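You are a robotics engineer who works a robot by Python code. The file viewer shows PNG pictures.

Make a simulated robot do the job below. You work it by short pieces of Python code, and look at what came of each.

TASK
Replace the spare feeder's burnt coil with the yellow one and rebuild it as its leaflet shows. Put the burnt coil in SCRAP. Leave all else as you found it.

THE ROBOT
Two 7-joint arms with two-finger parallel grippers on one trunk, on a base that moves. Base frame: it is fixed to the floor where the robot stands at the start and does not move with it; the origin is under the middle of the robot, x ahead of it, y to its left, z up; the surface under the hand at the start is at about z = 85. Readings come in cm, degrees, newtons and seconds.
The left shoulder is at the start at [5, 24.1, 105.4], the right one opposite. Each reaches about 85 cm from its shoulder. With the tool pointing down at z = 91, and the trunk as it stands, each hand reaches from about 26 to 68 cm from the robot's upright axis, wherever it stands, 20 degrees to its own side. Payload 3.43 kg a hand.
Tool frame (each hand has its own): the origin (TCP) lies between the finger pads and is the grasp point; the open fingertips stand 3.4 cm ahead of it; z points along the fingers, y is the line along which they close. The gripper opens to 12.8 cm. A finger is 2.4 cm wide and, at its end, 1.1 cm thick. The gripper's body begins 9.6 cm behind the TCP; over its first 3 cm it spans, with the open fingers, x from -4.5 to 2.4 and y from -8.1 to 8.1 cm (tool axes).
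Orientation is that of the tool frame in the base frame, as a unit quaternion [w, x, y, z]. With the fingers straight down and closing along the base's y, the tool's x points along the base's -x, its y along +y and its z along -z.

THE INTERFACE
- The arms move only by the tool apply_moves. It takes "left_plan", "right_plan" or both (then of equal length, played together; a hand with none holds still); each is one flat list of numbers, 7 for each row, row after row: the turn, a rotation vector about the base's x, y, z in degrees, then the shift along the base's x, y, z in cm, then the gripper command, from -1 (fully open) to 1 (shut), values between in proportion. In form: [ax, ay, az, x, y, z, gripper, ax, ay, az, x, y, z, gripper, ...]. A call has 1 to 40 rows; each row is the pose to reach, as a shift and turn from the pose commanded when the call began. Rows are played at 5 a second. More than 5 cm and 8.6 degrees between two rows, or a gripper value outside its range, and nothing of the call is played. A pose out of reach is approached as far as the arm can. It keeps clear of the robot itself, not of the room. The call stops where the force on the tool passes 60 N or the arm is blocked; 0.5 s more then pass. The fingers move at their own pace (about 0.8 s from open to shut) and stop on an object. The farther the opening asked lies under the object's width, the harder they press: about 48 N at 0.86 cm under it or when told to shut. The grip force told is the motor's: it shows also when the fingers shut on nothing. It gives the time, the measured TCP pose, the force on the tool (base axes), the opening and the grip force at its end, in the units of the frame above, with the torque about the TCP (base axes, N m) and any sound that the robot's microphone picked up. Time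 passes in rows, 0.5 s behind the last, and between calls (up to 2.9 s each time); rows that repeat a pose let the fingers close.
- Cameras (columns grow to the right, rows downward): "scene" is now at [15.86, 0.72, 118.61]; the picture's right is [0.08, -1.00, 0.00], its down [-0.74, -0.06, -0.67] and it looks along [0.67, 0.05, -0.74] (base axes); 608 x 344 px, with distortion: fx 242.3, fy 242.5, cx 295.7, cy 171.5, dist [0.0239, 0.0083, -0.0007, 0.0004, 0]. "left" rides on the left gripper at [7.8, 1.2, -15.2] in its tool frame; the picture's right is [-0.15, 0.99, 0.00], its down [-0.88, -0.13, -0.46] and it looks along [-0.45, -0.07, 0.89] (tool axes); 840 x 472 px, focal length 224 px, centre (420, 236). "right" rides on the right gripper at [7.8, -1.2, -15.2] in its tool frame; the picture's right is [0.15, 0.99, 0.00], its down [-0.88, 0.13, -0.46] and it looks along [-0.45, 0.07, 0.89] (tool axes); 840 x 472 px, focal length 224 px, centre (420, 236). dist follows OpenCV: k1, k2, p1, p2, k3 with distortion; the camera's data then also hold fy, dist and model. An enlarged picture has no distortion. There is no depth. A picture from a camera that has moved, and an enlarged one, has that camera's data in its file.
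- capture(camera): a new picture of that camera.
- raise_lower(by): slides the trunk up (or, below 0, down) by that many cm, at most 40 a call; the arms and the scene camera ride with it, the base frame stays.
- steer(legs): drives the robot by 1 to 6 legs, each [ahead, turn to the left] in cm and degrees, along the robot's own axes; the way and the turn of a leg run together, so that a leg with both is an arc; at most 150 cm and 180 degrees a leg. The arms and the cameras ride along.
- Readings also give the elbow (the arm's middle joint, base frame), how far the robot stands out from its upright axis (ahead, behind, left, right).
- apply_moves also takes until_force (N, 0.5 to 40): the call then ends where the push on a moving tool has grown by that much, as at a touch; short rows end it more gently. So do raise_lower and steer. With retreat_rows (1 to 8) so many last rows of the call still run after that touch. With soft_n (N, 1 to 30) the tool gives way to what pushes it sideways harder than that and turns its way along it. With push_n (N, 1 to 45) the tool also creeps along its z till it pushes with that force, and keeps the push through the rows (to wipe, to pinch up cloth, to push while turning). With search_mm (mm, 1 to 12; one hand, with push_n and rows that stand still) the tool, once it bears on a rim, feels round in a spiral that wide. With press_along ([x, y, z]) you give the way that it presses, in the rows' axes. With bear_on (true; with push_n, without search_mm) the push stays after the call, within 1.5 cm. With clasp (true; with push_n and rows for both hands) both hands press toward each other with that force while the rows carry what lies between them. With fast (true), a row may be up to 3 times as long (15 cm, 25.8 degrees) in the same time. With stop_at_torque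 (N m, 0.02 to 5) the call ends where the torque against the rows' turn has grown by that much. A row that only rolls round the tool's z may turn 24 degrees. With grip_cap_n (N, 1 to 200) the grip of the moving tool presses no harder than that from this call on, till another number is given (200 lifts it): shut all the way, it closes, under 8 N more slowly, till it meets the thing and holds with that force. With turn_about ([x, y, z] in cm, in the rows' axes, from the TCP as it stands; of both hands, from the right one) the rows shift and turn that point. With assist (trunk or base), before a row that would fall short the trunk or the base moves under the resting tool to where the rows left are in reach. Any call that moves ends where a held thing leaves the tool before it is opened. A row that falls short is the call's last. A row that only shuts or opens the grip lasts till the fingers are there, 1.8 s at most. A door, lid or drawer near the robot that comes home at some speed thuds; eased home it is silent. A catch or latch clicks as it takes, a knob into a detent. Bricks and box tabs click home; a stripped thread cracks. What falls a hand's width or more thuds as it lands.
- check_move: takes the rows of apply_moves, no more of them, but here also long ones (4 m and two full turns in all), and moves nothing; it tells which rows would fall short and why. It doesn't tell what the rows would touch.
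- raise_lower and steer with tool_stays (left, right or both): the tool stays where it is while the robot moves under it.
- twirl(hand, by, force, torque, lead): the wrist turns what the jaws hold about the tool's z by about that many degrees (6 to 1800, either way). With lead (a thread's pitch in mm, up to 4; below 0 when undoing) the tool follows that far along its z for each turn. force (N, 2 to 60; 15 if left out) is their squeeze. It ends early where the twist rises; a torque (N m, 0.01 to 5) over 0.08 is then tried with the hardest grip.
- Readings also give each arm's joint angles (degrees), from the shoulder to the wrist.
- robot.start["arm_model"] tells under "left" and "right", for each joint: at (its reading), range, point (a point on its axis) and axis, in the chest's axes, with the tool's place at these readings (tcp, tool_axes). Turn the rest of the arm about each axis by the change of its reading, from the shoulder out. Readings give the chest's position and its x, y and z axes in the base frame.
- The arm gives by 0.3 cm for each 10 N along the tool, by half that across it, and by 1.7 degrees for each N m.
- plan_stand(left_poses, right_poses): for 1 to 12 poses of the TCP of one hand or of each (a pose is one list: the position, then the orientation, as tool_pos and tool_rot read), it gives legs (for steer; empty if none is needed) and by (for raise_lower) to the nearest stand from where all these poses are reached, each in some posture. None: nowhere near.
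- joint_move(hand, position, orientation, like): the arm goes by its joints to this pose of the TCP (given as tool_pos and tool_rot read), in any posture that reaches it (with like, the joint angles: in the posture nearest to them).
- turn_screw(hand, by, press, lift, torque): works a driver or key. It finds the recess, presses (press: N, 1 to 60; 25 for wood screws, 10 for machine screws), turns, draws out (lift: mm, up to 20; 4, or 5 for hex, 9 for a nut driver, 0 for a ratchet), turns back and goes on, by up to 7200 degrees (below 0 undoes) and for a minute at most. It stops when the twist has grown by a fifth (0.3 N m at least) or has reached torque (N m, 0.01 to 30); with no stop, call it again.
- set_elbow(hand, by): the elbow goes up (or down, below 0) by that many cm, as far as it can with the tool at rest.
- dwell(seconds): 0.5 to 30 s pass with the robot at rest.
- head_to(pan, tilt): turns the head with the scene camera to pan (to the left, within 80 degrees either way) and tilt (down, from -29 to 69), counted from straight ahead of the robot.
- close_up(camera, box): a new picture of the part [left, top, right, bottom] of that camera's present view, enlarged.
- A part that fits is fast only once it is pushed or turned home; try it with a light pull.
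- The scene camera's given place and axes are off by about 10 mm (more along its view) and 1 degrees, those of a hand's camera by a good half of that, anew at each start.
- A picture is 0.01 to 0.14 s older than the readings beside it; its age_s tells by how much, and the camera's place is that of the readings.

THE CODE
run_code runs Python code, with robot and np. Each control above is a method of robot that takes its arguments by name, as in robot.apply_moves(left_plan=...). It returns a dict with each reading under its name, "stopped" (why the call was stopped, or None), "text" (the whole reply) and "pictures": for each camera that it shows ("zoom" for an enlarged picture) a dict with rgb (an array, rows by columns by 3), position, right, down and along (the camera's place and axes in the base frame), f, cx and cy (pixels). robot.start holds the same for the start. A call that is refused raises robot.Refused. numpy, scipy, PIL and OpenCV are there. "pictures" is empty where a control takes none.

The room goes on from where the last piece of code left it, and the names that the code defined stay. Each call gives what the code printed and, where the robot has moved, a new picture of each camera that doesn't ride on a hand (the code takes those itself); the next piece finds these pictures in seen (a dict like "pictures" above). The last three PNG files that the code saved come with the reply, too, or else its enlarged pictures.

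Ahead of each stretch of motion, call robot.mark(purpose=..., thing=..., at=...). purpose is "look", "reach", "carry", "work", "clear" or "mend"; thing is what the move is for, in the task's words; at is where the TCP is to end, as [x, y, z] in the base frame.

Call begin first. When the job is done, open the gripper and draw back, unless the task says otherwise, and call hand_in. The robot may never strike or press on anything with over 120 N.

Request:
begin()

```text
The code runs in /workdir/runs/start0.
clock: 0.0
left_tool_pos: [40.94, 38.85, 107.65]
left_tool_rot: [0.0, 0.0, 1.0, 0.0]
left_force: [-0.2, 0.5, -1.0]
left_ft_torque: [0.0, -0.01, 0.0]
left_opening: 12.81
left_grip_force: 0.2
left_joint angles: [-17.0, 130.2, 33.1, 88.0, 128.4, -100.1, 19.4]
left_elbow: [12.55, 47.48, 124.76]
right_tool_pos: [43.78, -4.78, 106.13]
right_tool_rot: [0.0, 0.0, 1.0, 0.0]
right_force: [0.6, 0.0, 0.6]
right_ft_torque: [-0.04, 0.0, -0.01]
right_opening: 12.81
right_grip_force: 0.1
right_joint angles: [110.2, 14.0, -72.1, 78.7, -73.5, 115.2, -108.4]
right_elbow: [33.63, -29.68, 116.7]
trunk travel left (down, up): [-22.5, 17.6]
robot x, y, heading: [0.07, 0.28, 0.2]
stands out: [48.3, 28.0, 54.2, 36.6]
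chest position: [0.01, -0.06, 105.46]
chest axes: [[1.0, 0.0, 0.0], [0.0, 1.0, 0.0], [0.0, 0.0, 1.0]]
head pan, tilt: [4.7, 48.0]
at 0 s; pictures: scene
```

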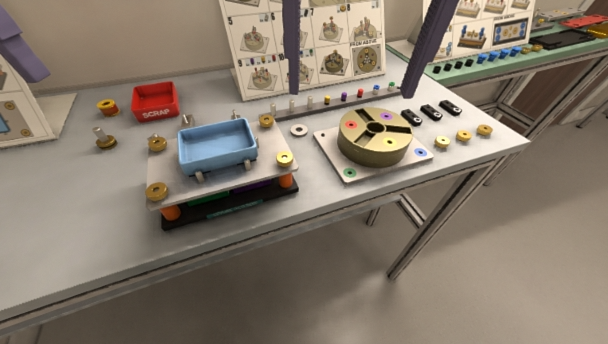

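```python
print(robot.start.keys())
from PIL import Image
def save(p,name): Image.fromarray(p['rgb']).save(name)
r=robot.close_up(camera='scene',box=[0,0,300,172]); save(r['pictures']['zoom'],'a.png')
print(r['text'])
r=robot.capture(camera='left'); save(r['pictures']['left'],'l.png'); print({k:v for k,v in r['pictures']['left'].items() if k!='rgb'})
r=robot.capture(camera='right'); save(r['pictures']['right'],'r.png'); print({k:v for k,v in r['pictures']['right'].items() if k!='rgb'})
print(robot.start['arm_model'])
```

```text
dict_keys(['stopped', 'text', 'clock', 'left_tool_pos', 'left_tool_rot', 'left_force', 'left_ft_torque', 'left_opening', 'left_grip_force', 'left_joint angles', 'left_elbow', 'right_tool_pos', 'right_tool_rot', 'right_force', 'right_ft_torque', 'right_opening', 'right_grip_force', 'right_joint angles', 'right_elbow', 'trunk travel left (down, up)', 'robot x, y, heading', 'stands out', 'chest position', 'chest axes', 'head pan, tilt', 'pictures', 'arm_model'])
2.04 times; it has an f, cx and cy of its own
{'position': array([ 33.11,  40.02, 123.11]), 'right': array([ 0.1475,  0.9891, -0.001 ]), 'down': array([ 0.8807, -0.1309,  0.4553]), 'along': array([ 0.4503, -0.068 , -0.8903]), 'f': 223.6, 'cx': 420.0, 'cy': 236.0, 'age_s': 0.019}
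{'position': array([ 36.05,  -5.91, 121.25]), 'right': array([-1.452e-01,  9.894e-01,  9.000e-04]), 'down': array([0.8801, 0.1287, 0.4569]), 'along': array([ 0.452 ,  0.0672, -0.8895]), 'f': 223.6, 'cx': 420.0, 'cy': 236.0, 'age_s': 0.03}
{'left': {'at': [-16.99, 130.24, 33.12, 88.01, 128.45, -100.1, 19.35], 'range': [[-66.0, 170.0], [-23.0, 147.0], [-147.0, 147.0], [2.0, 144.0], [-164.0, 164.0], [-115.0, 115.0], [-172.0, 172.0]], 'point': [[5.0, 17.68, 0.0], [5.0, 24.12, 0.0], [6.76, 31.21, 5.75], [12.7, 47.07, 19.46], [21.93, 45.49, 22.37], [40.87, 38.83, 25.95], [40.88, 38.83, 20.45]], 'axis': [[0.0, -1.0, 0.0], [0.9564, 0.0, -0.2921], [-0.1887, -0.7633, -0.6179], [0.3358, 0.5411, -0.771], [-0.9288, 0.3263, -0.1756], [-0.3314, -0.9435, 0.0], [-0.0001, 0.0001, 1.0]], 'slides': [False, False, False, False, False, False, False], 'tcp': [40.88, 38.83, 2.35], 'tool_axes': [[-1.0, 0.0001, -0.0001], [0.0001, 1.0, -0.0001], [0.0001, -0.0001, -1.0]]}, 'right': {'at': [110.21, 13.96, -72.12, 78.69, -73.53, 115.16, -108.41], 'range': [[-66.0, 170.0], [-23.0, 147.0], [-147.0, 147.0], [2.0, 144.0], [-164.0, 164.0], [-115.0, 115.0], [-172.0, 172.0]], 'point': [[5.0, -17.67, 0.0], [5.0, -24.11, 0.0], [13.47, -26.36, 3.12], [33.45, -29.75, 11.13], [37.94, -22.34, 15.73], [43.77, -4.83, 24.42], [43.77, -4.83, 18.92]], 'axis': [[0.0, -1.0, 0.0], [0.3454, 0.0, -0.9385], [0.9107, -0.2413, 0.3352], [-0.3982, -0.2979, 0.8676], [0.2859, 0.8584, 0.426], [-0.9487, 0.3161, -0.0002], [0.0005, 0.0008, -1.0]], 'slides': [False, False, False, False, False, False, False], 'tcp': [43.78, -4.81, 0.82], 'tool_axes': [[-1.0, 0.0003, -0.0005], [0.0003, 1.0, 0.0008], [0.0005, 0.0008, -1.0]]}}
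at 0 s; pictures: a.png, l.png, r.png
```

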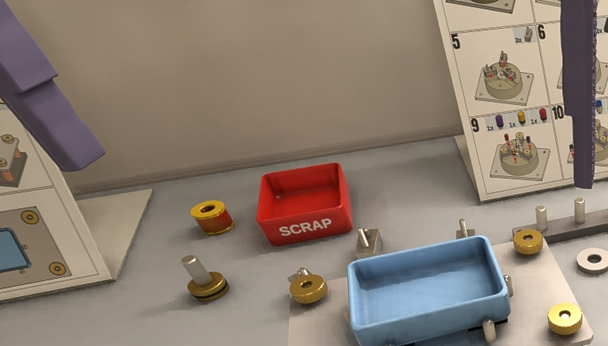

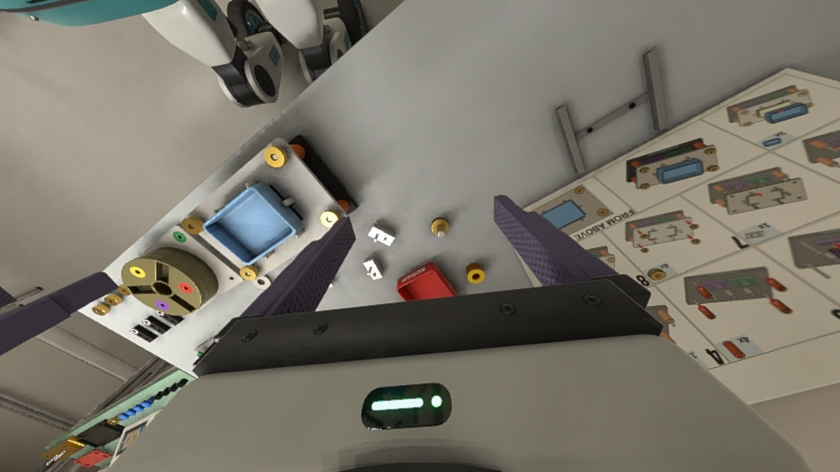

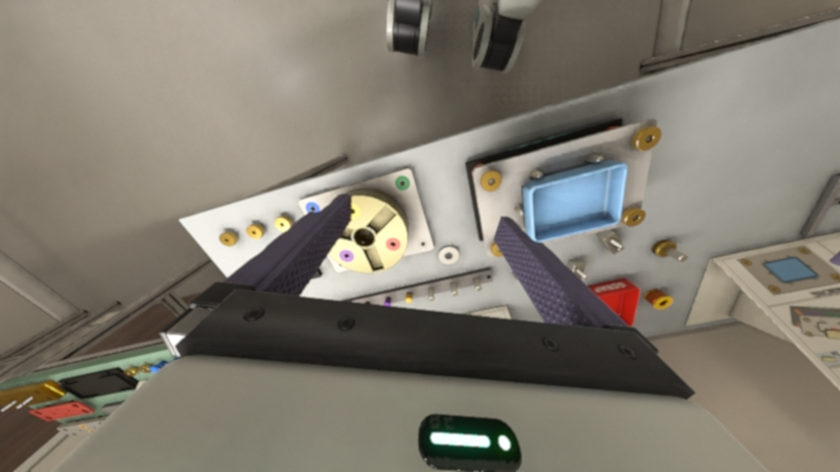

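```python
robot.mark(purpose='look',thing='the feeder leaflet',at=[40.94,38.85,107.65])
r=robot.head_to(pan=45,tilt=30)
print(r['text'])
```

```text
clock: 1.5
left_tool_pos: [40.94, 38.85, 107.65]
left_tool_rot: [0.0, 0.0, 1.0, 0.0]
left_force: [-0.3, 0.0, -0.2]
left_ft_torque: [-0.04, 0.01, 0.0]
left_opening: 12.81
left_grip_force: 0.0
left_joint angles: [-17.0, 130.2, 33.1, 88.0, 128.4, -100.1, 19.4]
left_elbow: [12.55, 47.48, 124.76]
right_tool_pos: [43.78, -4.78, 106.13]
right_tool_rot: [0.0, 0.0, 1.0, 0.0]
right_force: [0.2, -0.1, 0.1]
right_ft_torque: [-0.01, 0.0, -0.04]
right_opening: 12.81
right_grip_force: 0.1
right_joint angles: [110.2, 14.0, -72.1, 78.7, -73.5, 115.2, -108.4]
right_elbow: [33.63, -29.68, 116.7]
trunk travel left (down, up): [-22.5, 17.6]
robot x, y, heading: [0.07, 0.28, 0.2]
stands out: [48.3, 28.0, 54.2, 36.6]
chest position: [0.01, -0.06, 105.45]
chest axes: [[1.0, 0.0, 0.0], [0.0, 1.0, 0.0], [0.0, 0.0, 1.0]]
head pan, tilt: [45.0, 30.1]
at 1 s; pictures: scene
```

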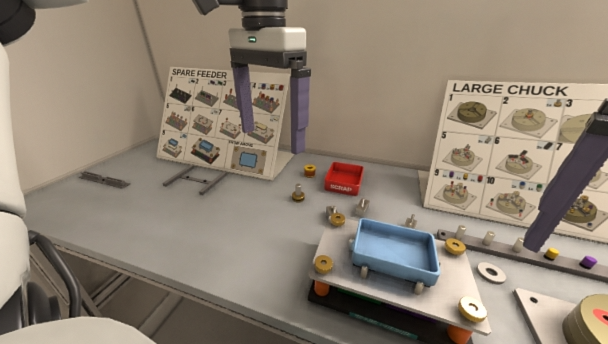

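```python
def zoom(cam,box,name,scale=1):
    r=robot.close_up(camera=cam,box=box); p=r['pictures']['zoom']
    im=Image.fromarray(p['rgb'])
    if scale!=1: im=im.resize((int(im.width*scale),int(im.height*scale)),Image.LANCZOS)
    im.save(name); return p
z1=zoom('scene',[150,60,300,185],'a.png',2)
z2=zoom('scene',[160,72,240,117],'b.png',2)
z3=zoom('scene',[215,75,295,120],'c.png',2)
print(z1['rgb'].shape,z2['rgb'].shape)
```

```text
(346, 608, 3) (346, 608, 3)
at 1 s; pictures: a.png, b.png, c.png
```

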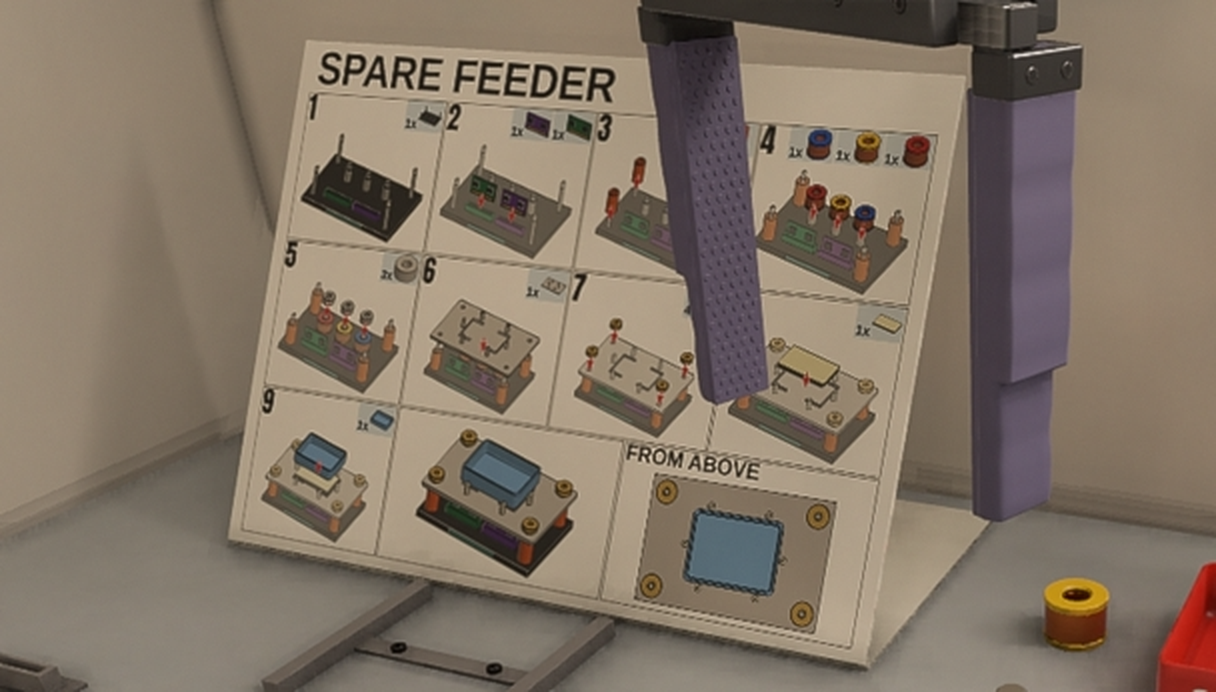

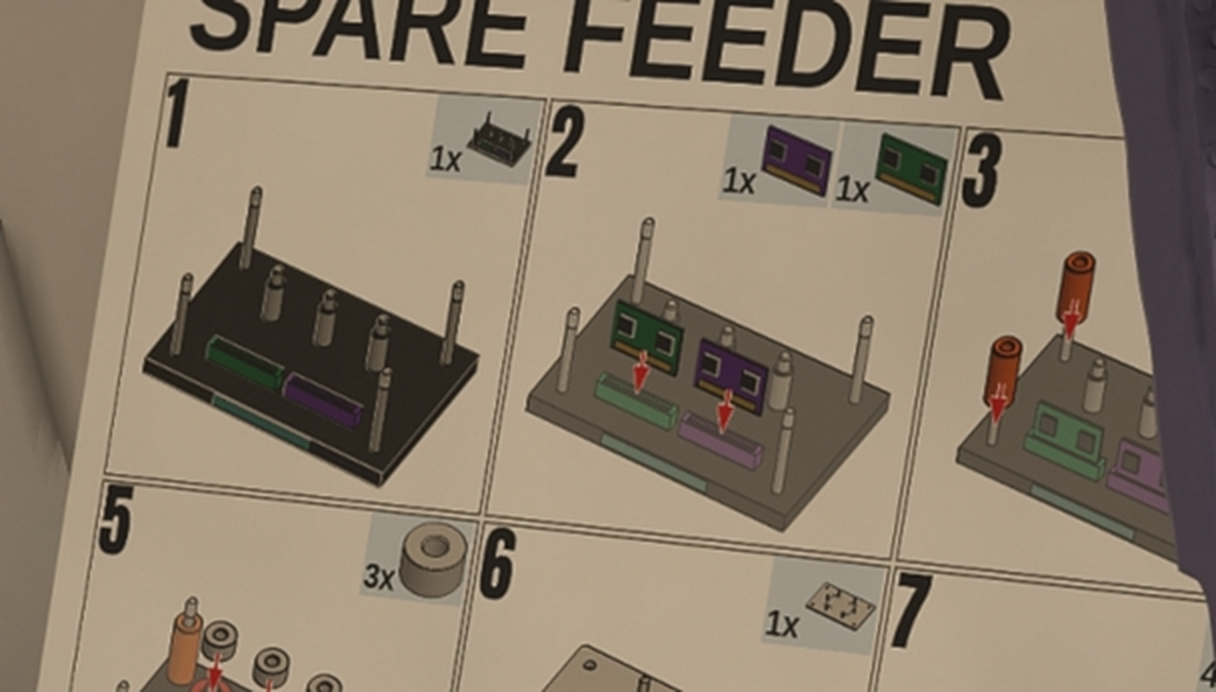

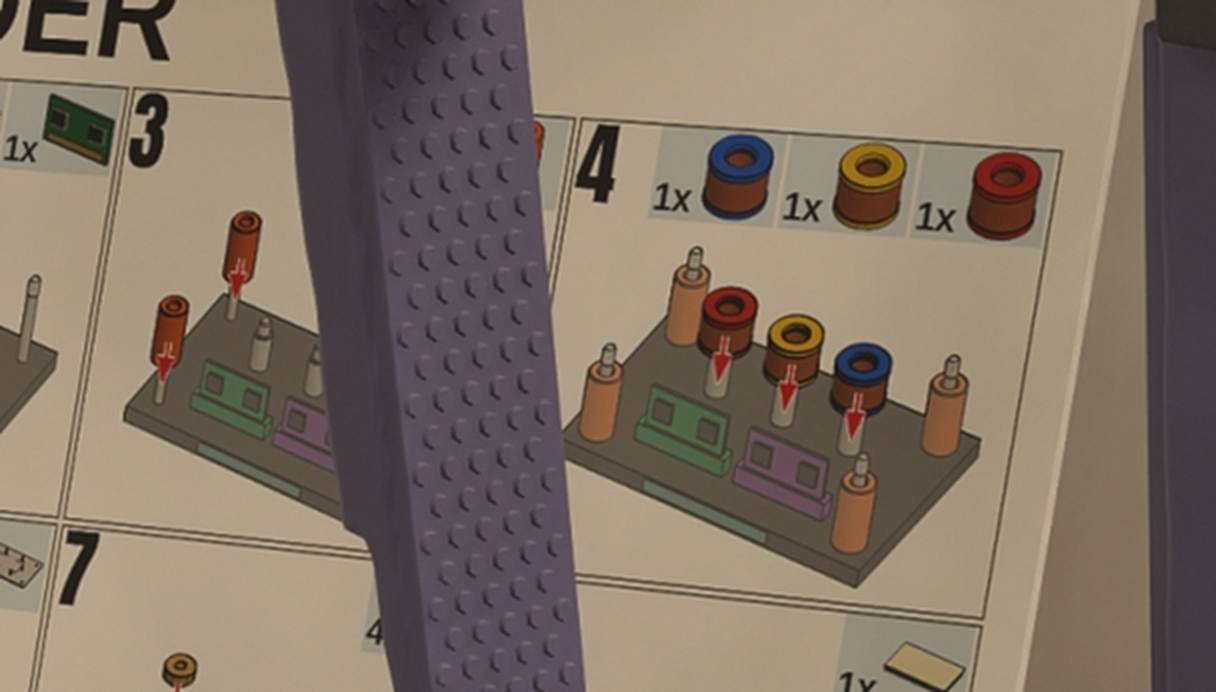

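```python
z1=zoom('scene',[158,100,228,140],'a.png',2)
z2=zoom('scene',[210,105,280,145],'b.png',2)
z3=zoom('scene',[155,128,235,173],'c.png',2)
```

```text
at 1 s; pictures: a.png, b.png, c.png
```

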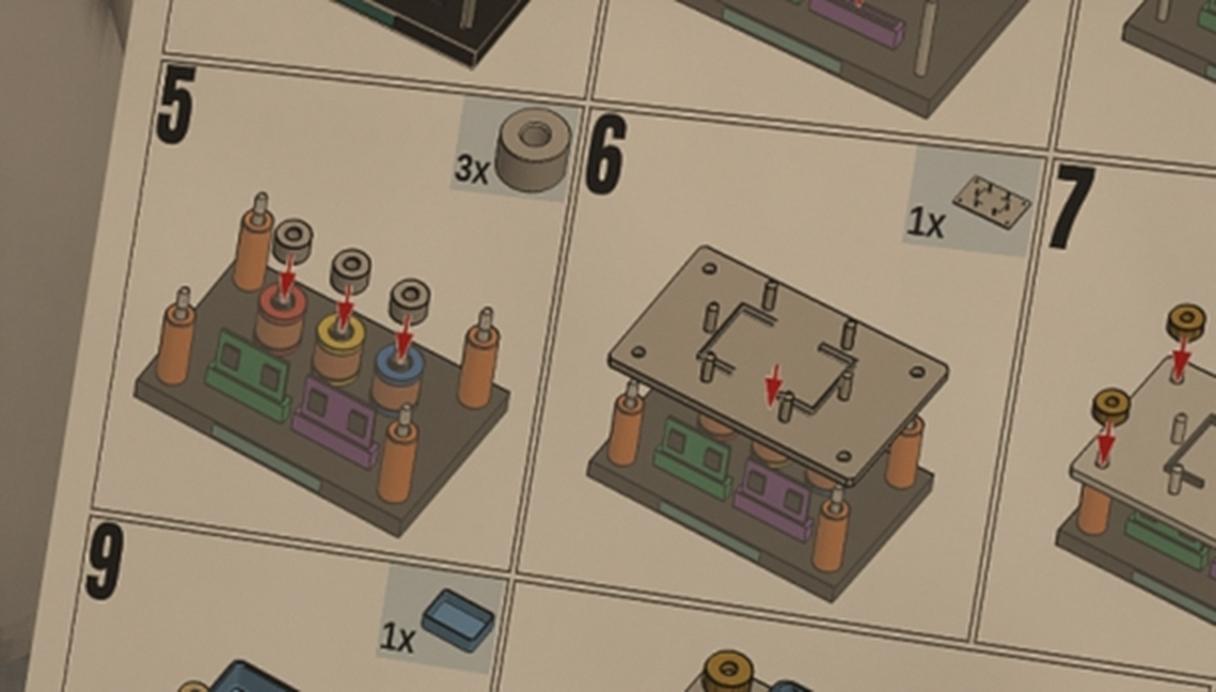

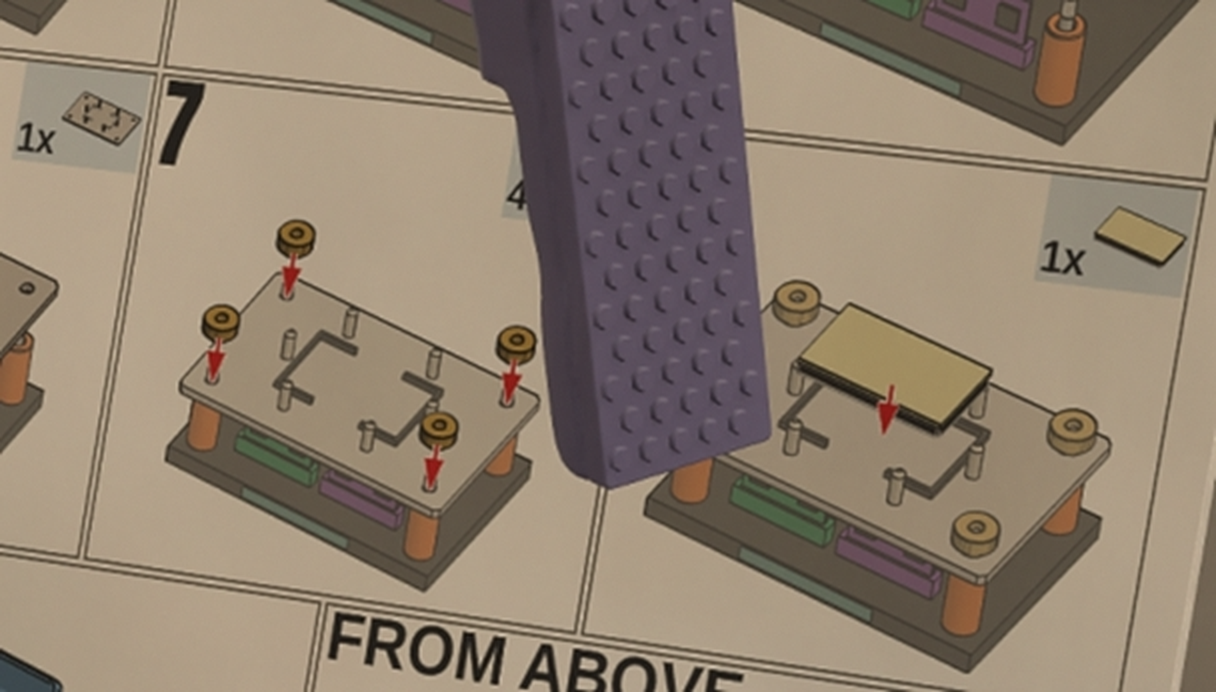

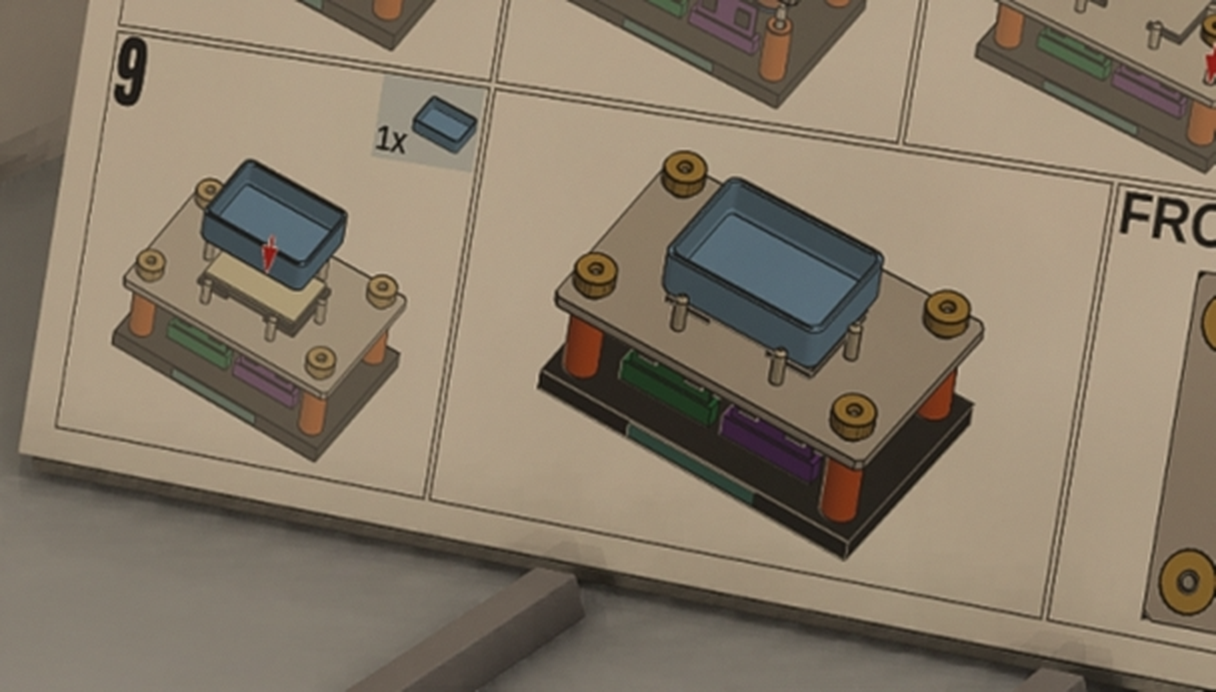

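```python
z1=zoom('scene',[290,195,510,344],'a.png',2)
z2=zoom('scene',[280,150,430,235],'b.png',2)
z3=zoom('scene',[60,145,240,215],'c.png',2)
```

```text
at 1 s; pictures: a.png, b.png, c.png
```

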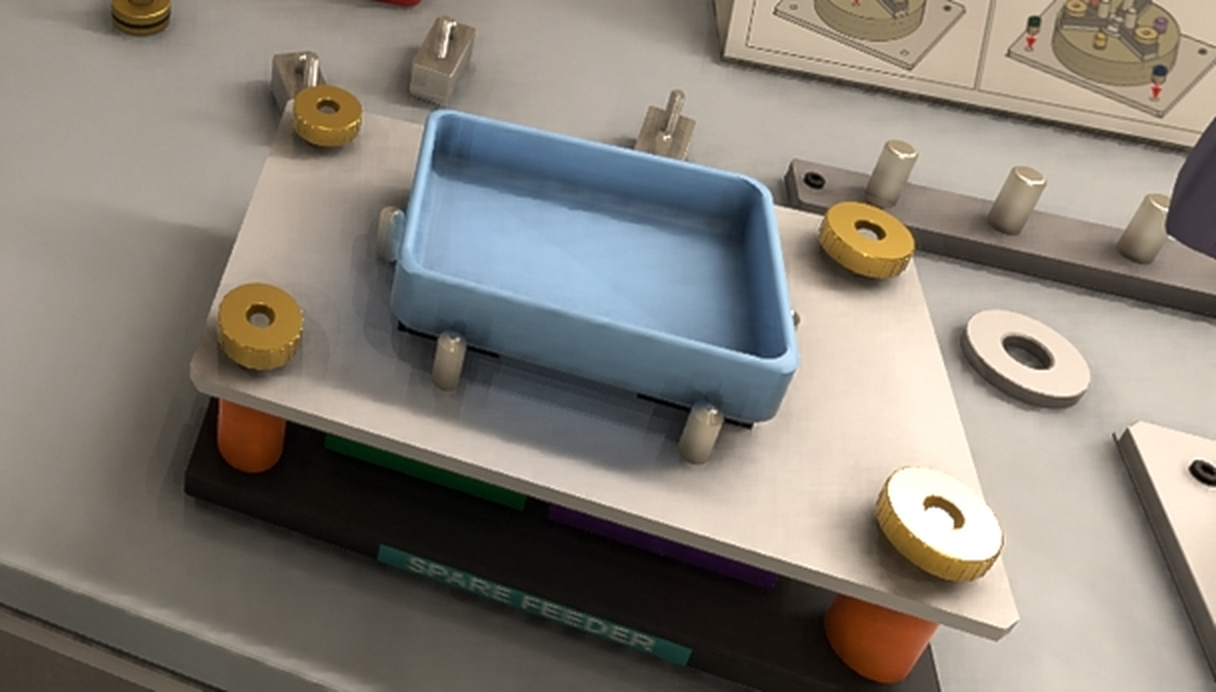

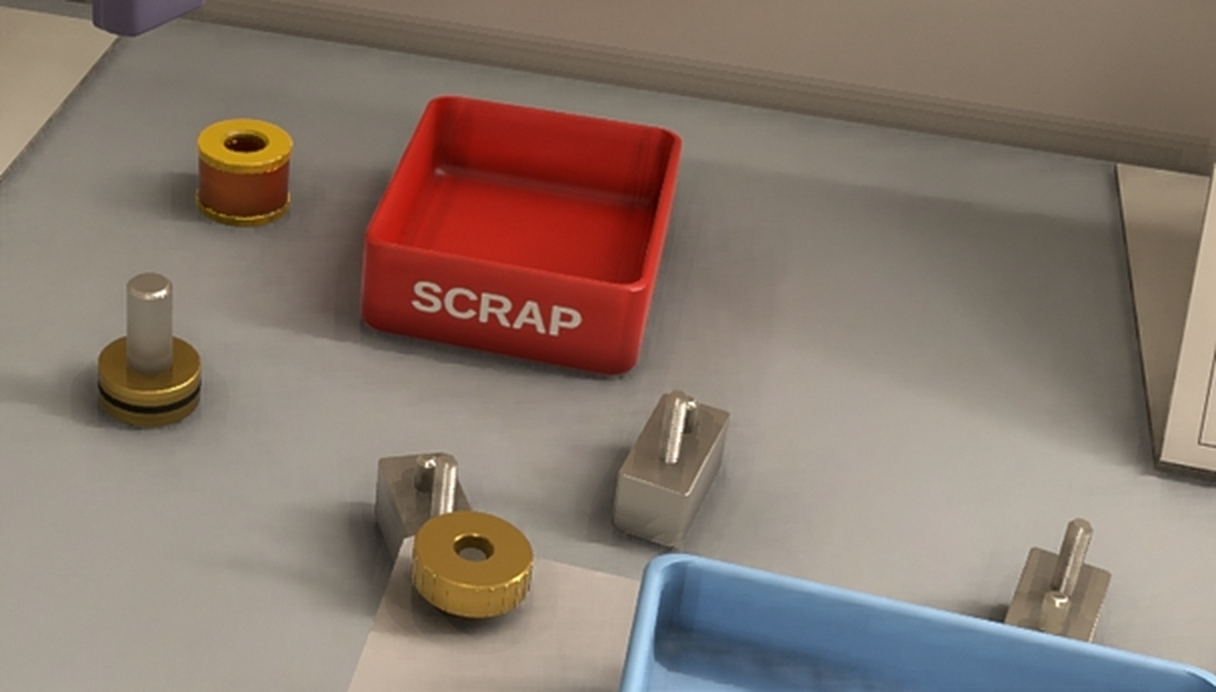

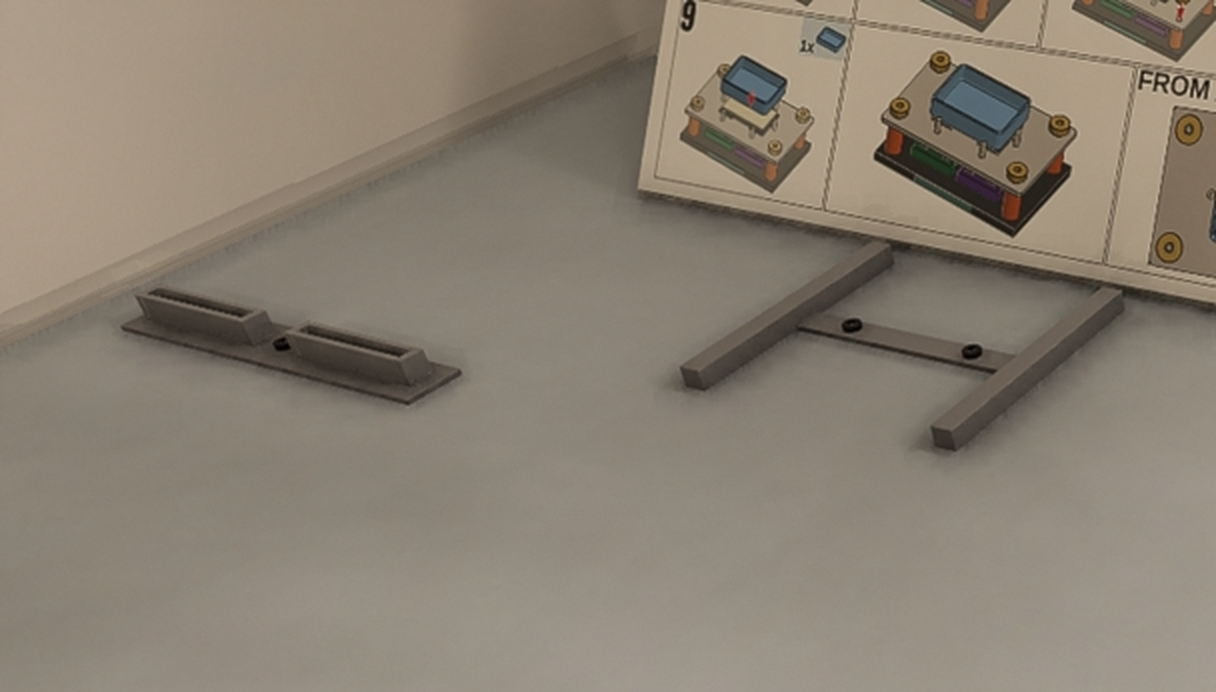

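```python
import cv2
from scipy.spatial.transform import Rotation as Rot
np.set_printoptions(precision=2,suppress=True,linewidth=150)
def ray(p,u,v):
    if 'dist' in p and p['dist'] is not None:
        K=np.array([[p['f'],0,p['cx']],[0,p.get('fy',p['f']),p['cy']],[0,0,1.]])
        x,y=cv2.undistortPoints(np.array([[[u,v]]],float),K,np.array(p['dist'],float))[0,0]
    else:
        x=(u-p['cx'])/p['f']; y=(v-p['cy'])/p['f']
    d=np.array(p['along'])+x*np.array(p['right'])+y*np.array(p['down'])
    return np.array(p['position'],float),d/np.linalg.norm(d)
def hit(p,u,v,z):
    o,d=ray(p,u,v); return o+d*(z-o[2])/d[2]
def proj(p,X):
    X=np.array(X,float)-np.array(p['position']); a=X@np.array(p['along'])
    x=X@np.array(p['right'])/a; y=X@np.array(p['down'])/a
    if 'dist' in p and p['dist'] is not None:
        k1,k2,p1,p2,k3=p['dist']; r2=x*x+y*y; s=1+k1*r2+k2*r2*r2+k3*r2**3
        x,y=x*s+2*p1*x*y+p2*(r2+2*x*x), y*s+p1*(r2+2*y*y)+2*p2*x*y
    return np.array([p['cx']+p['f']*x,p['cy']+p.get('fy',p['f'])*y]).T
def tri(obs):
    A=np.zeros((3,3));b=np.zeros(3)
    for p,u,v in obs:
        o,d=ray(p,u,v); M=np.eye(3)-np.outer(d,d); A+=M;b+=M@o
    X=np.linalg.solve(A,b)
    return X,[float(np.round(np.linalg.norm(np.cross(X-ray(p,u,v)[0],ray(p,u,v)[1])),2)) for p,u,v in obs]
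S0=robot.start['pictures']['scene']; S1=seen['scene']
for p in (S0,S1,z1): print({k:v for k,v in p.items() if k!='rgb'})
ZF=z1; ZP=z2; ZR=z3
ZL=zoom('left',[170,110,400,310],'a.png',1.5)
ZRt=zoom('right',[450,100,700,320],'b.png',1.5)
ZL2=zoom('left',[340,30,700,310],'c.png',1.5)
for p in (ZL,ZRt,ZL2): print(p['rgb'].shape,{k:v for k,v in p.items() if k!='rgb'})
```

```text
{'position': array([ 15.86,   0.72, 118.61]), 'right': array([ 0.08, -1.  ,  0.  ]), 'down': array([-0.74, -0.06, -0.67]), 'along': array([ 0.67,  0.05, -0.74]), 'f': 242.3, 'cx': 295.7, 'cy': 171.5, 'fy': 242.5, 'dist': array([ 0.02,  0.01, -0.  ,  0.  ,  0.  ]), 'model': 'radial', 'age_s': 0.022}
{'position': array([ 14.32,   7.31, 121.64]), 'right': array([ 0.71, -0.71,  0.  ]), 'down': array([-0.35, -0.35, -0.87]), 'along': array([ 0.61,  0.61, -0.5 ]), 'f': 242.3, 'cx': 295.7, 'cy': 171.5, 'fy': 242.5, 'dist': array([ 0.02,  0.01, -0.  ,  0.  ,  0.  ]), 'model': 'radial', 'age_s': 0.027}
{'position': array([ 14.32,   7.31, 121.64]), 'right': array([ 0.71, -0.71,  0.  ]), 'down': array([-0.35, -0.35, -0.87]), 'along': array([ 0.61,  0.61, -0.5 ]), 'f': 568.9, 'cx': 64.8, 'cy': -54.3, 'age_s': 0.027}
(472, 840, 3) {'position': array([ 33.11,  40.02, 123.11]), 'right': array([ 0.15,  0.99, -0.  ]), 'down': array([ 0.88, -0.13,  0.46]), 'along': array([ 0.45, -0.07, -0.89]), 'f': 527.7, 'cx': 738.6, 'cy': 297.4, 'age_s': 0.024}
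(472, 840, 3) {'position': array([ 36.05,  -5.91, 121.25]), 'right': array([-0.15,  0.99,  0.  ]), 'down': array([0.88, 0.13, 0.46]), 'along': array([ 0.45,  0.07, -0.89]), 'f': 479.8, 'cx': 87.5, 'cy': 291.8, 'age_s': 0.035}
(472, 840, 3) {'position': array([ 33.11,  40.02, 123.11]), 'right': array([ 0.15,  0.99, -0.  ]), 'down': array([ 0.88, -0.13,  0.46]), 'along': array([ 0.45, -0.07, -0.89]), 'f': 377.0, 'cx': 251.4, 'cy': 347.3, 'age_s': 0.024}
at 1 s; pictures: a.png, b.png, c.png
```

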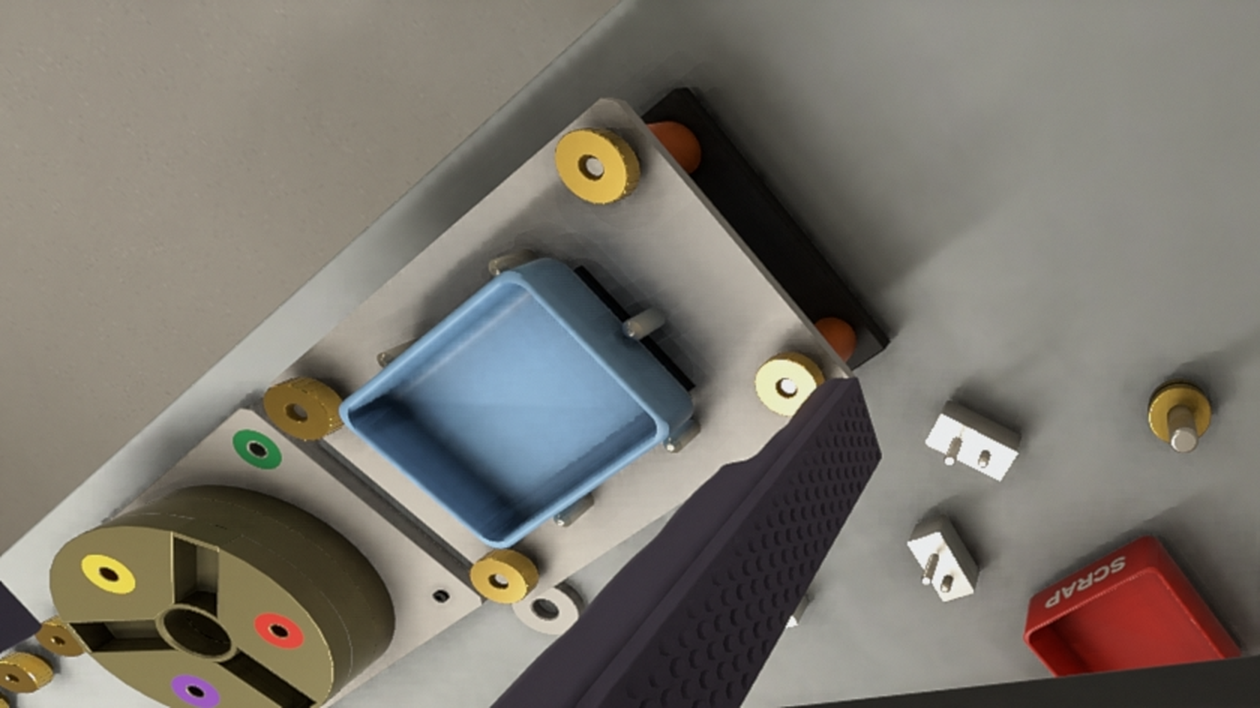

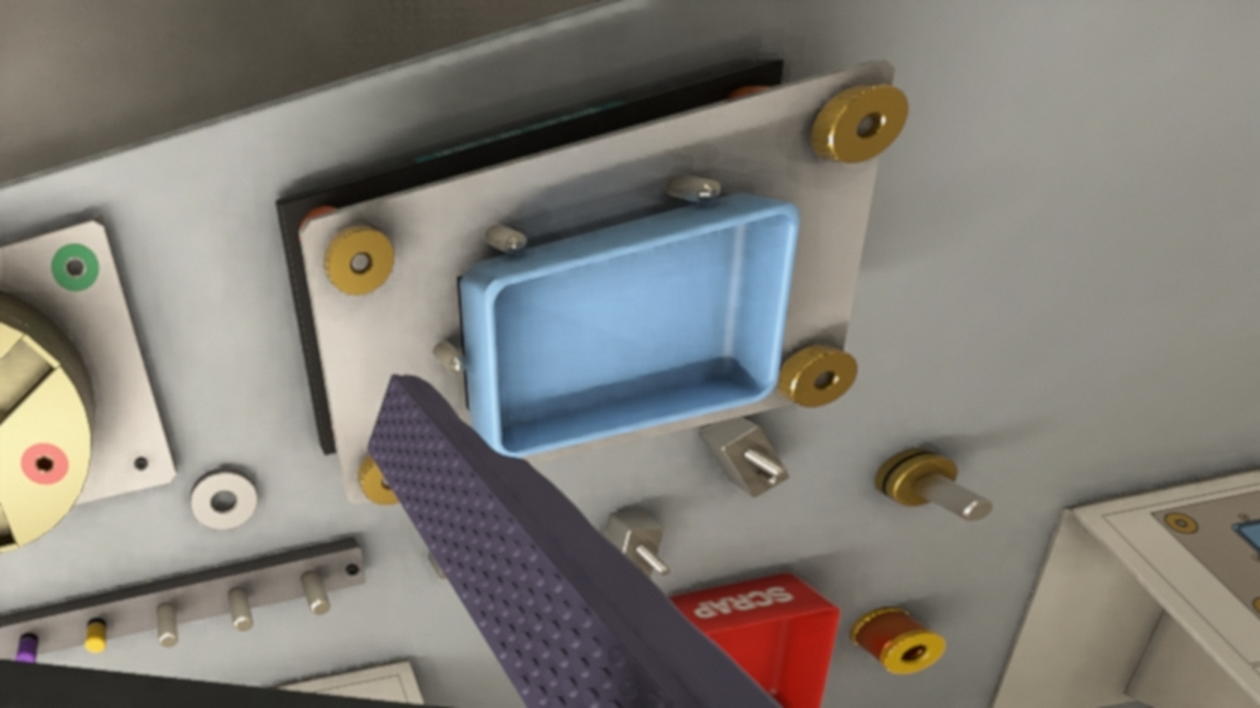

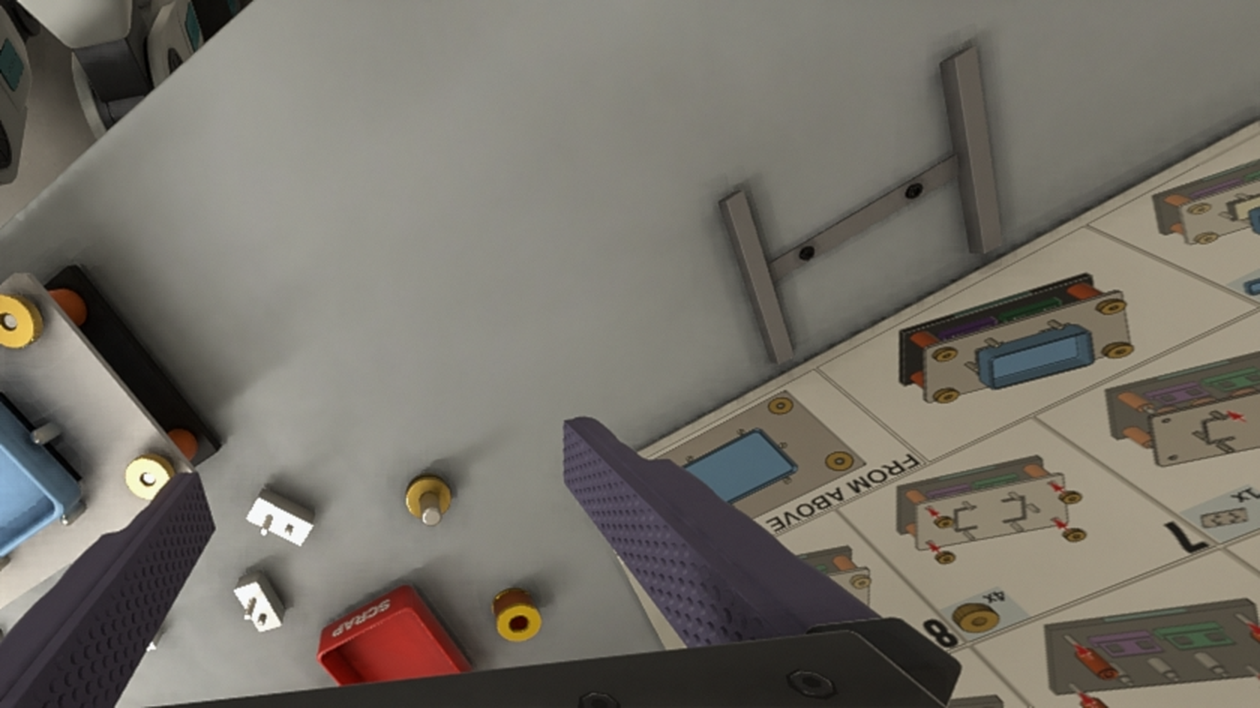

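```python
def o(p,u,v,s): return (p,u/s,v/s)
pts={
'FL':[o(ZL,595,166,1.5),o(ZRt,868,124,1.5),o(ZF,260,316,2)],
'FR':[o(ZL,297,411,1.5),o(ZRt,360,261,1.5),o(ZF,943,511,2)],
'BL':[o(ZL,788,386,1.5),o(ZRt,825,379,1.5),o(ZF,328,106,2)],
'BR':[o(ZL,501,579,1.5),o(ZF,869,232,2)],
'coil':[o(ZL2,519,622,1.5),o(ZRt,915,653,1.5),o(ZP,245,141,2)],
'piston top':[o(ZL,1184,439,1.5),o(ZRt,977,507,1.5),o(ZP,149,285,2)],
'trayFL':[o(ZL,515,273,1.5),o(ZRt,793,209,1.5),o(ZF,403,266,2)],
'trayFR':[o(ZL,343,412,1.5),o(ZRt,490,286,1.5),o(ZF,793,364,2)],
'trayBL':[o(ZL,664,434,1.5),o(ZRt,773,388,1.5),o(ZF,435,114,2)],
'trayBR':[o(ZL,497,543,1.5),o(ZRt,505,452,1.5),o(ZF,762,183,2)],
'washer':[o(ZL,544,609,1.5),o(ZRt,224,501,1.5),o(ZF,1026,351,2)],
'baseFLtop':[o(ZL,683,88,1.5),o(ZRt,781,61,1.5),o(ZF,186,478,2)],
}
for k,v in pts.items():
    X,e=tri(v); print(k,X,e, tri(v[:2]))
```

```text
FL [34.08 21.05 92.79] [0.3, 0.18, 0.24] (array([34.15, 20.89, 92.8 ]), [0.2, 0.2])
FR [41.64  4.37 92.8 ] [0.17, 0.36, 0.36] (array([41.63,  4.09, 92.7 ]), [0.17, 0.17])
BL [43.45 25.28 92.89] [0.29, 0.16, 0.33] (array([43.55, 25.08, 92.91]), [0.14, 0.14])
BR [50.79  8.96 93.13] [0.2, 0.2] (array([50.79,  8.96, 93.13]), [0.2, 0.2])
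coil [60.85 47.15 87.72] [0.48, 0.21, 0.63] (array([61.01, 46.83, 87.84]), [0.16, 0.16])
piston top [49.91 41.33 89.34] [0.46, 0.18, 0.52] (array([50.08, 41.07, 89.41]), [0.21, 0.21])
trayFL [37.07 18.08 94.98] [0.29, 0.16, 0.31] (array([37.16, 17.86, 95.02]), [0.13, 0.13])
trayFR [41.38  8.63 94.96] [0.12, 0.3, 0.3] (array([41.37,  8.4 , 94.86]), [0.12, 0.12])
trayBL [43.66 21.02 95.14] [0.51, 0.22, 0.4] (array([43.77, 20.79, 95.25]), [0.32, 0.32])
trayBR [47.9  11.73 95.07] [0.17, 0.24, 0.26] (array([47.93, 11.52, 95.02]), [0.13, 0.13])
washer [57.44  3.05 85.95] [0.28, 0.4, 0.52] (array([57.53,  2.7 , 85.88]), [0.18, 0.18])
baseFLtop [31.87 21.93 86.16] [0.34, 0.17, 0.21] (array([31.95, 21.83, 86.23]), [0.24, 0.24])
at 1 s; pictures: none, as the robot has not moved
```

```python
pts={
'rail1 near':[o(ZL2,733,196,1.5),o(ZR,946,430,2)],
'rail1 far':[o(ZL2,783,362,1.5),o(ZR,1112,291,2)],
'rail2 near':[o(ZL2,957,59,1.5),o(ZR,691,370,2)],
'rail2 far':[o(ZL2,990,251,1.5),o(ZR,880,243,2)],
'screw1':[o(ZL2,807,253,1.5),o(ZR,972,350,2)],
'screw2':[o(ZL2,914,190,1.5),o(ZR,852,324,2)],
'pinFL':[o(ZL,497,266,1.5),o(ZRt,709,188,1.5),o(ZF,451,343,2)],
'pinFR':[o(ZL,385,358,1.5),o(ZRt,514,241,1.5),o(ZF,708,414,2)],
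'pinL':[o(ZL,632,329,1.5),o(ZF,389,214,2)],
'pinR':[o(ZRt,455,361,1.5),o(ZF,794,316,2)],
'scrapFL':[o(ZL,1153,538,1.5),o(ZRt,836,609,1.5),o(ZP,368,238,2)],
'scrapFR':[o(ZL,1026,636,1.5),o(ZP,643,289,2)],
}
for k,v in pts.items():
    X,e=tri(v); print(k,X,e, tri(v[:2])[0])
th=np.radians(24.2); U=np.array([np.cos(th),np.sin(th),0]); V=np.array([-np.sin(th),np.cos(th),0]); C=np.array([42.55,14.7,0])
def loc(X): X=np.array(X)-C; return np.array([X@U,X@V,X[2]])
for z in (91.4,91.7):
  print(z)
  for n,p,u,v,s in [('FLa',ZL,603,98,1.5),('FLb',ZL,622,99,1.5),('BL',ZL,852,378,1.5),('FR',ZRt,302,228,1.5),('FRb',ZRt,312,218,1.5),('FL',ZRt,882,60,1.5),('FLb',ZRt,893,68,1.5),('BR',ZRt,348,497,1.5),('BRb',ZRt,358,505,1.5),('back edge',ZRt,620,438,1.5),('back edge',ZL,620,541,1.5),('front',ZL,450,229,1.5),('front',ZRt,600,141,1.5)]:
    print(n,loc(hit(p,u/s,v/s,z)))
print('table edge',loc(hit(ZL,400/1.5,197/1.5,85.2)),loc(hit(ZRt,300/1.5,97/1.5,85.2)))
print('scrap',[hit(ZP,u/2,v/2,88.3) for u,v in [(368,238),(643,289),(681,131),(436,96)]])
```

```text
rail1 near [33.95 60.83 85.47] [0.43, 0.43] [33.95 60.83 85.47]
rail1 far [43.9  65.35 85.57] [0.67, 0.67] [43.9  65.35 85.57]
rail2 near [29.05 72.23 85.02] [0.6, 0.6] [29.05 72.23 85.02]
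rail2 far [39.08 77.1  85.05] [0.67, 0.67] [39.08 77.1  85.05]
screw1 [37.65 66.   85.03] [0.53, 0.53] [37.65 66.   85.03]
screw2 [35.17 71.73 84.8 ] [0.51, 0.51] [35.17 71.73 84.8 ]
pinFL [36.96 16.15 93.27] [0.28, 0.22, 0.28] [37.03 15.93 93.27]
pinFR [39.88  9.81 93.22] [0.19, 0.28, 0.31] [39.9   9.57 93.17]
pinL [39.98 20.39 93.56] [0.31, 0.31] [39.98 20.39 93.56]
pinR [45.04  9.39 93.  ] [0.28, 0.28] [45.04  9.39 93.  ]
scrapFL [57.17 39.04 88.41] [0.7, 0.7, 0.44] [57.32 38.89 88.13]
scrapFR [60.85 31.43 88.99] [0.41, 0.41] [60.85 31.43 88.99]
91.4
FLa [-6.71 10.32 91.4 ]
FLb [-6.3  10.88 91.4 ]
BL [ 6.68 10.67 91.4 ]
FR [ -6.92 -11.02  91.4 ]
FRb [ -7.2  -10.57  91.4 ]
FL [-7.08 10.51 91.4 ]
FLb [-6.69 10.95 91.4 ]
BR [  6.39 -11.03  91.4 ]
BRb [  6.99 -10.62  91.4 ]
back edge [ 6.64  1.64 91.4 ]
back edge [ 7.08 -4.29 91.4 ]
front [-6.72  1.5  91.4 ]
front [-7.03  0.57 91.4 ]
91.7
FLa [-6.63 10.47 91.7 ]
FLb [-6.23 11.03 91.7 ]
BL [ 6.63 10.83 91.7 ]
FR [ -7.   -11.07  91.7 ]
FRb [ -7.27 -10.62  91.7 ]
FL [-7.16 10.24 91.7 ]
FLb [-6.76 10.68 91.7 ]
BR [  6.19 -11.08  91.7 ]
BRb [  6.77 -10.68  91.7 ]
back edge [ 6.43  1.46 91.7 ]
back edge [ 7.03 -3.99 91.7 ]
front [-6.64  1.74 91.7 ]
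front [-7.11  0.4  91.7 ]
table edge [-10.57  -4.17  85.2 ] [-11.15  -9.07  85.2 ]
scrap [array([57.54, 39.74, 88.3 ]), array([61.19, 31.91, 88.3 ]), array([70.82, 36.46, 88.3 ]), array([66.86, 44.14, 88.3 ])]
at 1 s; pictures: none, as the robot has not moved
```

```python
import time, pickle
PICS={}
def mosaic(cam,name,s=4,rows=None):
    W,H=(840,472)
    tw,th_=W/s,H/s
    nr=rows or int(np.ceil(s*0.75))
    big=np.zeros((H*nr,W*s,3),np.uint8)
    for j in range(nr):
        for i in range(s):
            p=robot.close_up(camera=cam,box=[i*tw,j*th_,(i+1)*tw,(j+1)*th_])['pictures']['zoom']
            big[j*H:(j+1)*H,i*W:(i+1)*W]=p['rgb']
            if i==0 and j==0: P=dict(p)
    P['rgb']=big; P['cam']=cam; PICS[name]=P
    return P
t=time.time()
L0=mosaic('left','L0'); R0=mosaic('right','R0'); print(time.time()-t,{k:v for k,v in L0.items() if k!='rgb'})
def W(u,v,z): return C+u*U+v*V+np.array([0,0,z])
def rect(p,z,u0,u1,v0,v1,res=20):
    # top view: up=+u, left=+v
    us=u1-(np.arange(int((u1-u0)*res))+.5)/res; vs=v1-(np.arange(int((v1-v0)*res))+.5)/res
    uu,vv=np.meshgrid(us,vs,indexing='ij')
    X=C+uu[...,None]*U+vv[...,None]*V+np.array([0,0,z])
    q=proj(p,X.reshape(-1,3)).reshape(len(us),len(vs),2)-0.5
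    return cv2.remap(p['rgb'],q[...,0].astype(np.float32),q[...,1].astype(np.float32),cv2.INTER_LINEAR)
def grid(im,u0,u1,v0,v1,res,step):
    im=im.copy()
    for u in np.arange(np.ceil(u0/step)*step,u1,step):
        y=int((u1-u)*res); cv2.line(im,(0,y),(im.shape[1],y),(0,255,255),1); cv2.putText(im,'%g'%u,(2,y-2),0,.45,(255,255,0),1)
    for v in np.arange(np.ceil(v0/step)*step,v1,step):
        x=int((v1-v)*res); cv2.line(im,(x,0),(x,im.shape[0]),(0,255,255),1); cv2.putText(im,'%g'%v,(x+2,12),0,.45,(255,255,0),1)
    return im
a=(-15,40,-25,65)
Image.fromarray(grid(rect(L0,85.2,*a,14),*a,14,5)).save('a.png')
Image.fromarray(grid(rect(S1,85.2,*a,14),*a,14,5)).save('b.png')
zoom('scene',[222,138,272,166+8],'c.png',2)
```

```text
11.215964794158936 {'position': array([ 33.11,  40.02, 123.11]), 'right': array([ 0.15,  0.99, -0.  ]), 'down': array([ 0.88, -0.13,  0.46]), 'along': array([ 0.45, -0.07, -0.89]), 'f': 894.5, 'cx': 1680.0, 'cy': 944.0, 'age_s': 0.024, 'cam': 'left'}
at 1 s; pictures: a.png, b.png, c.png
```

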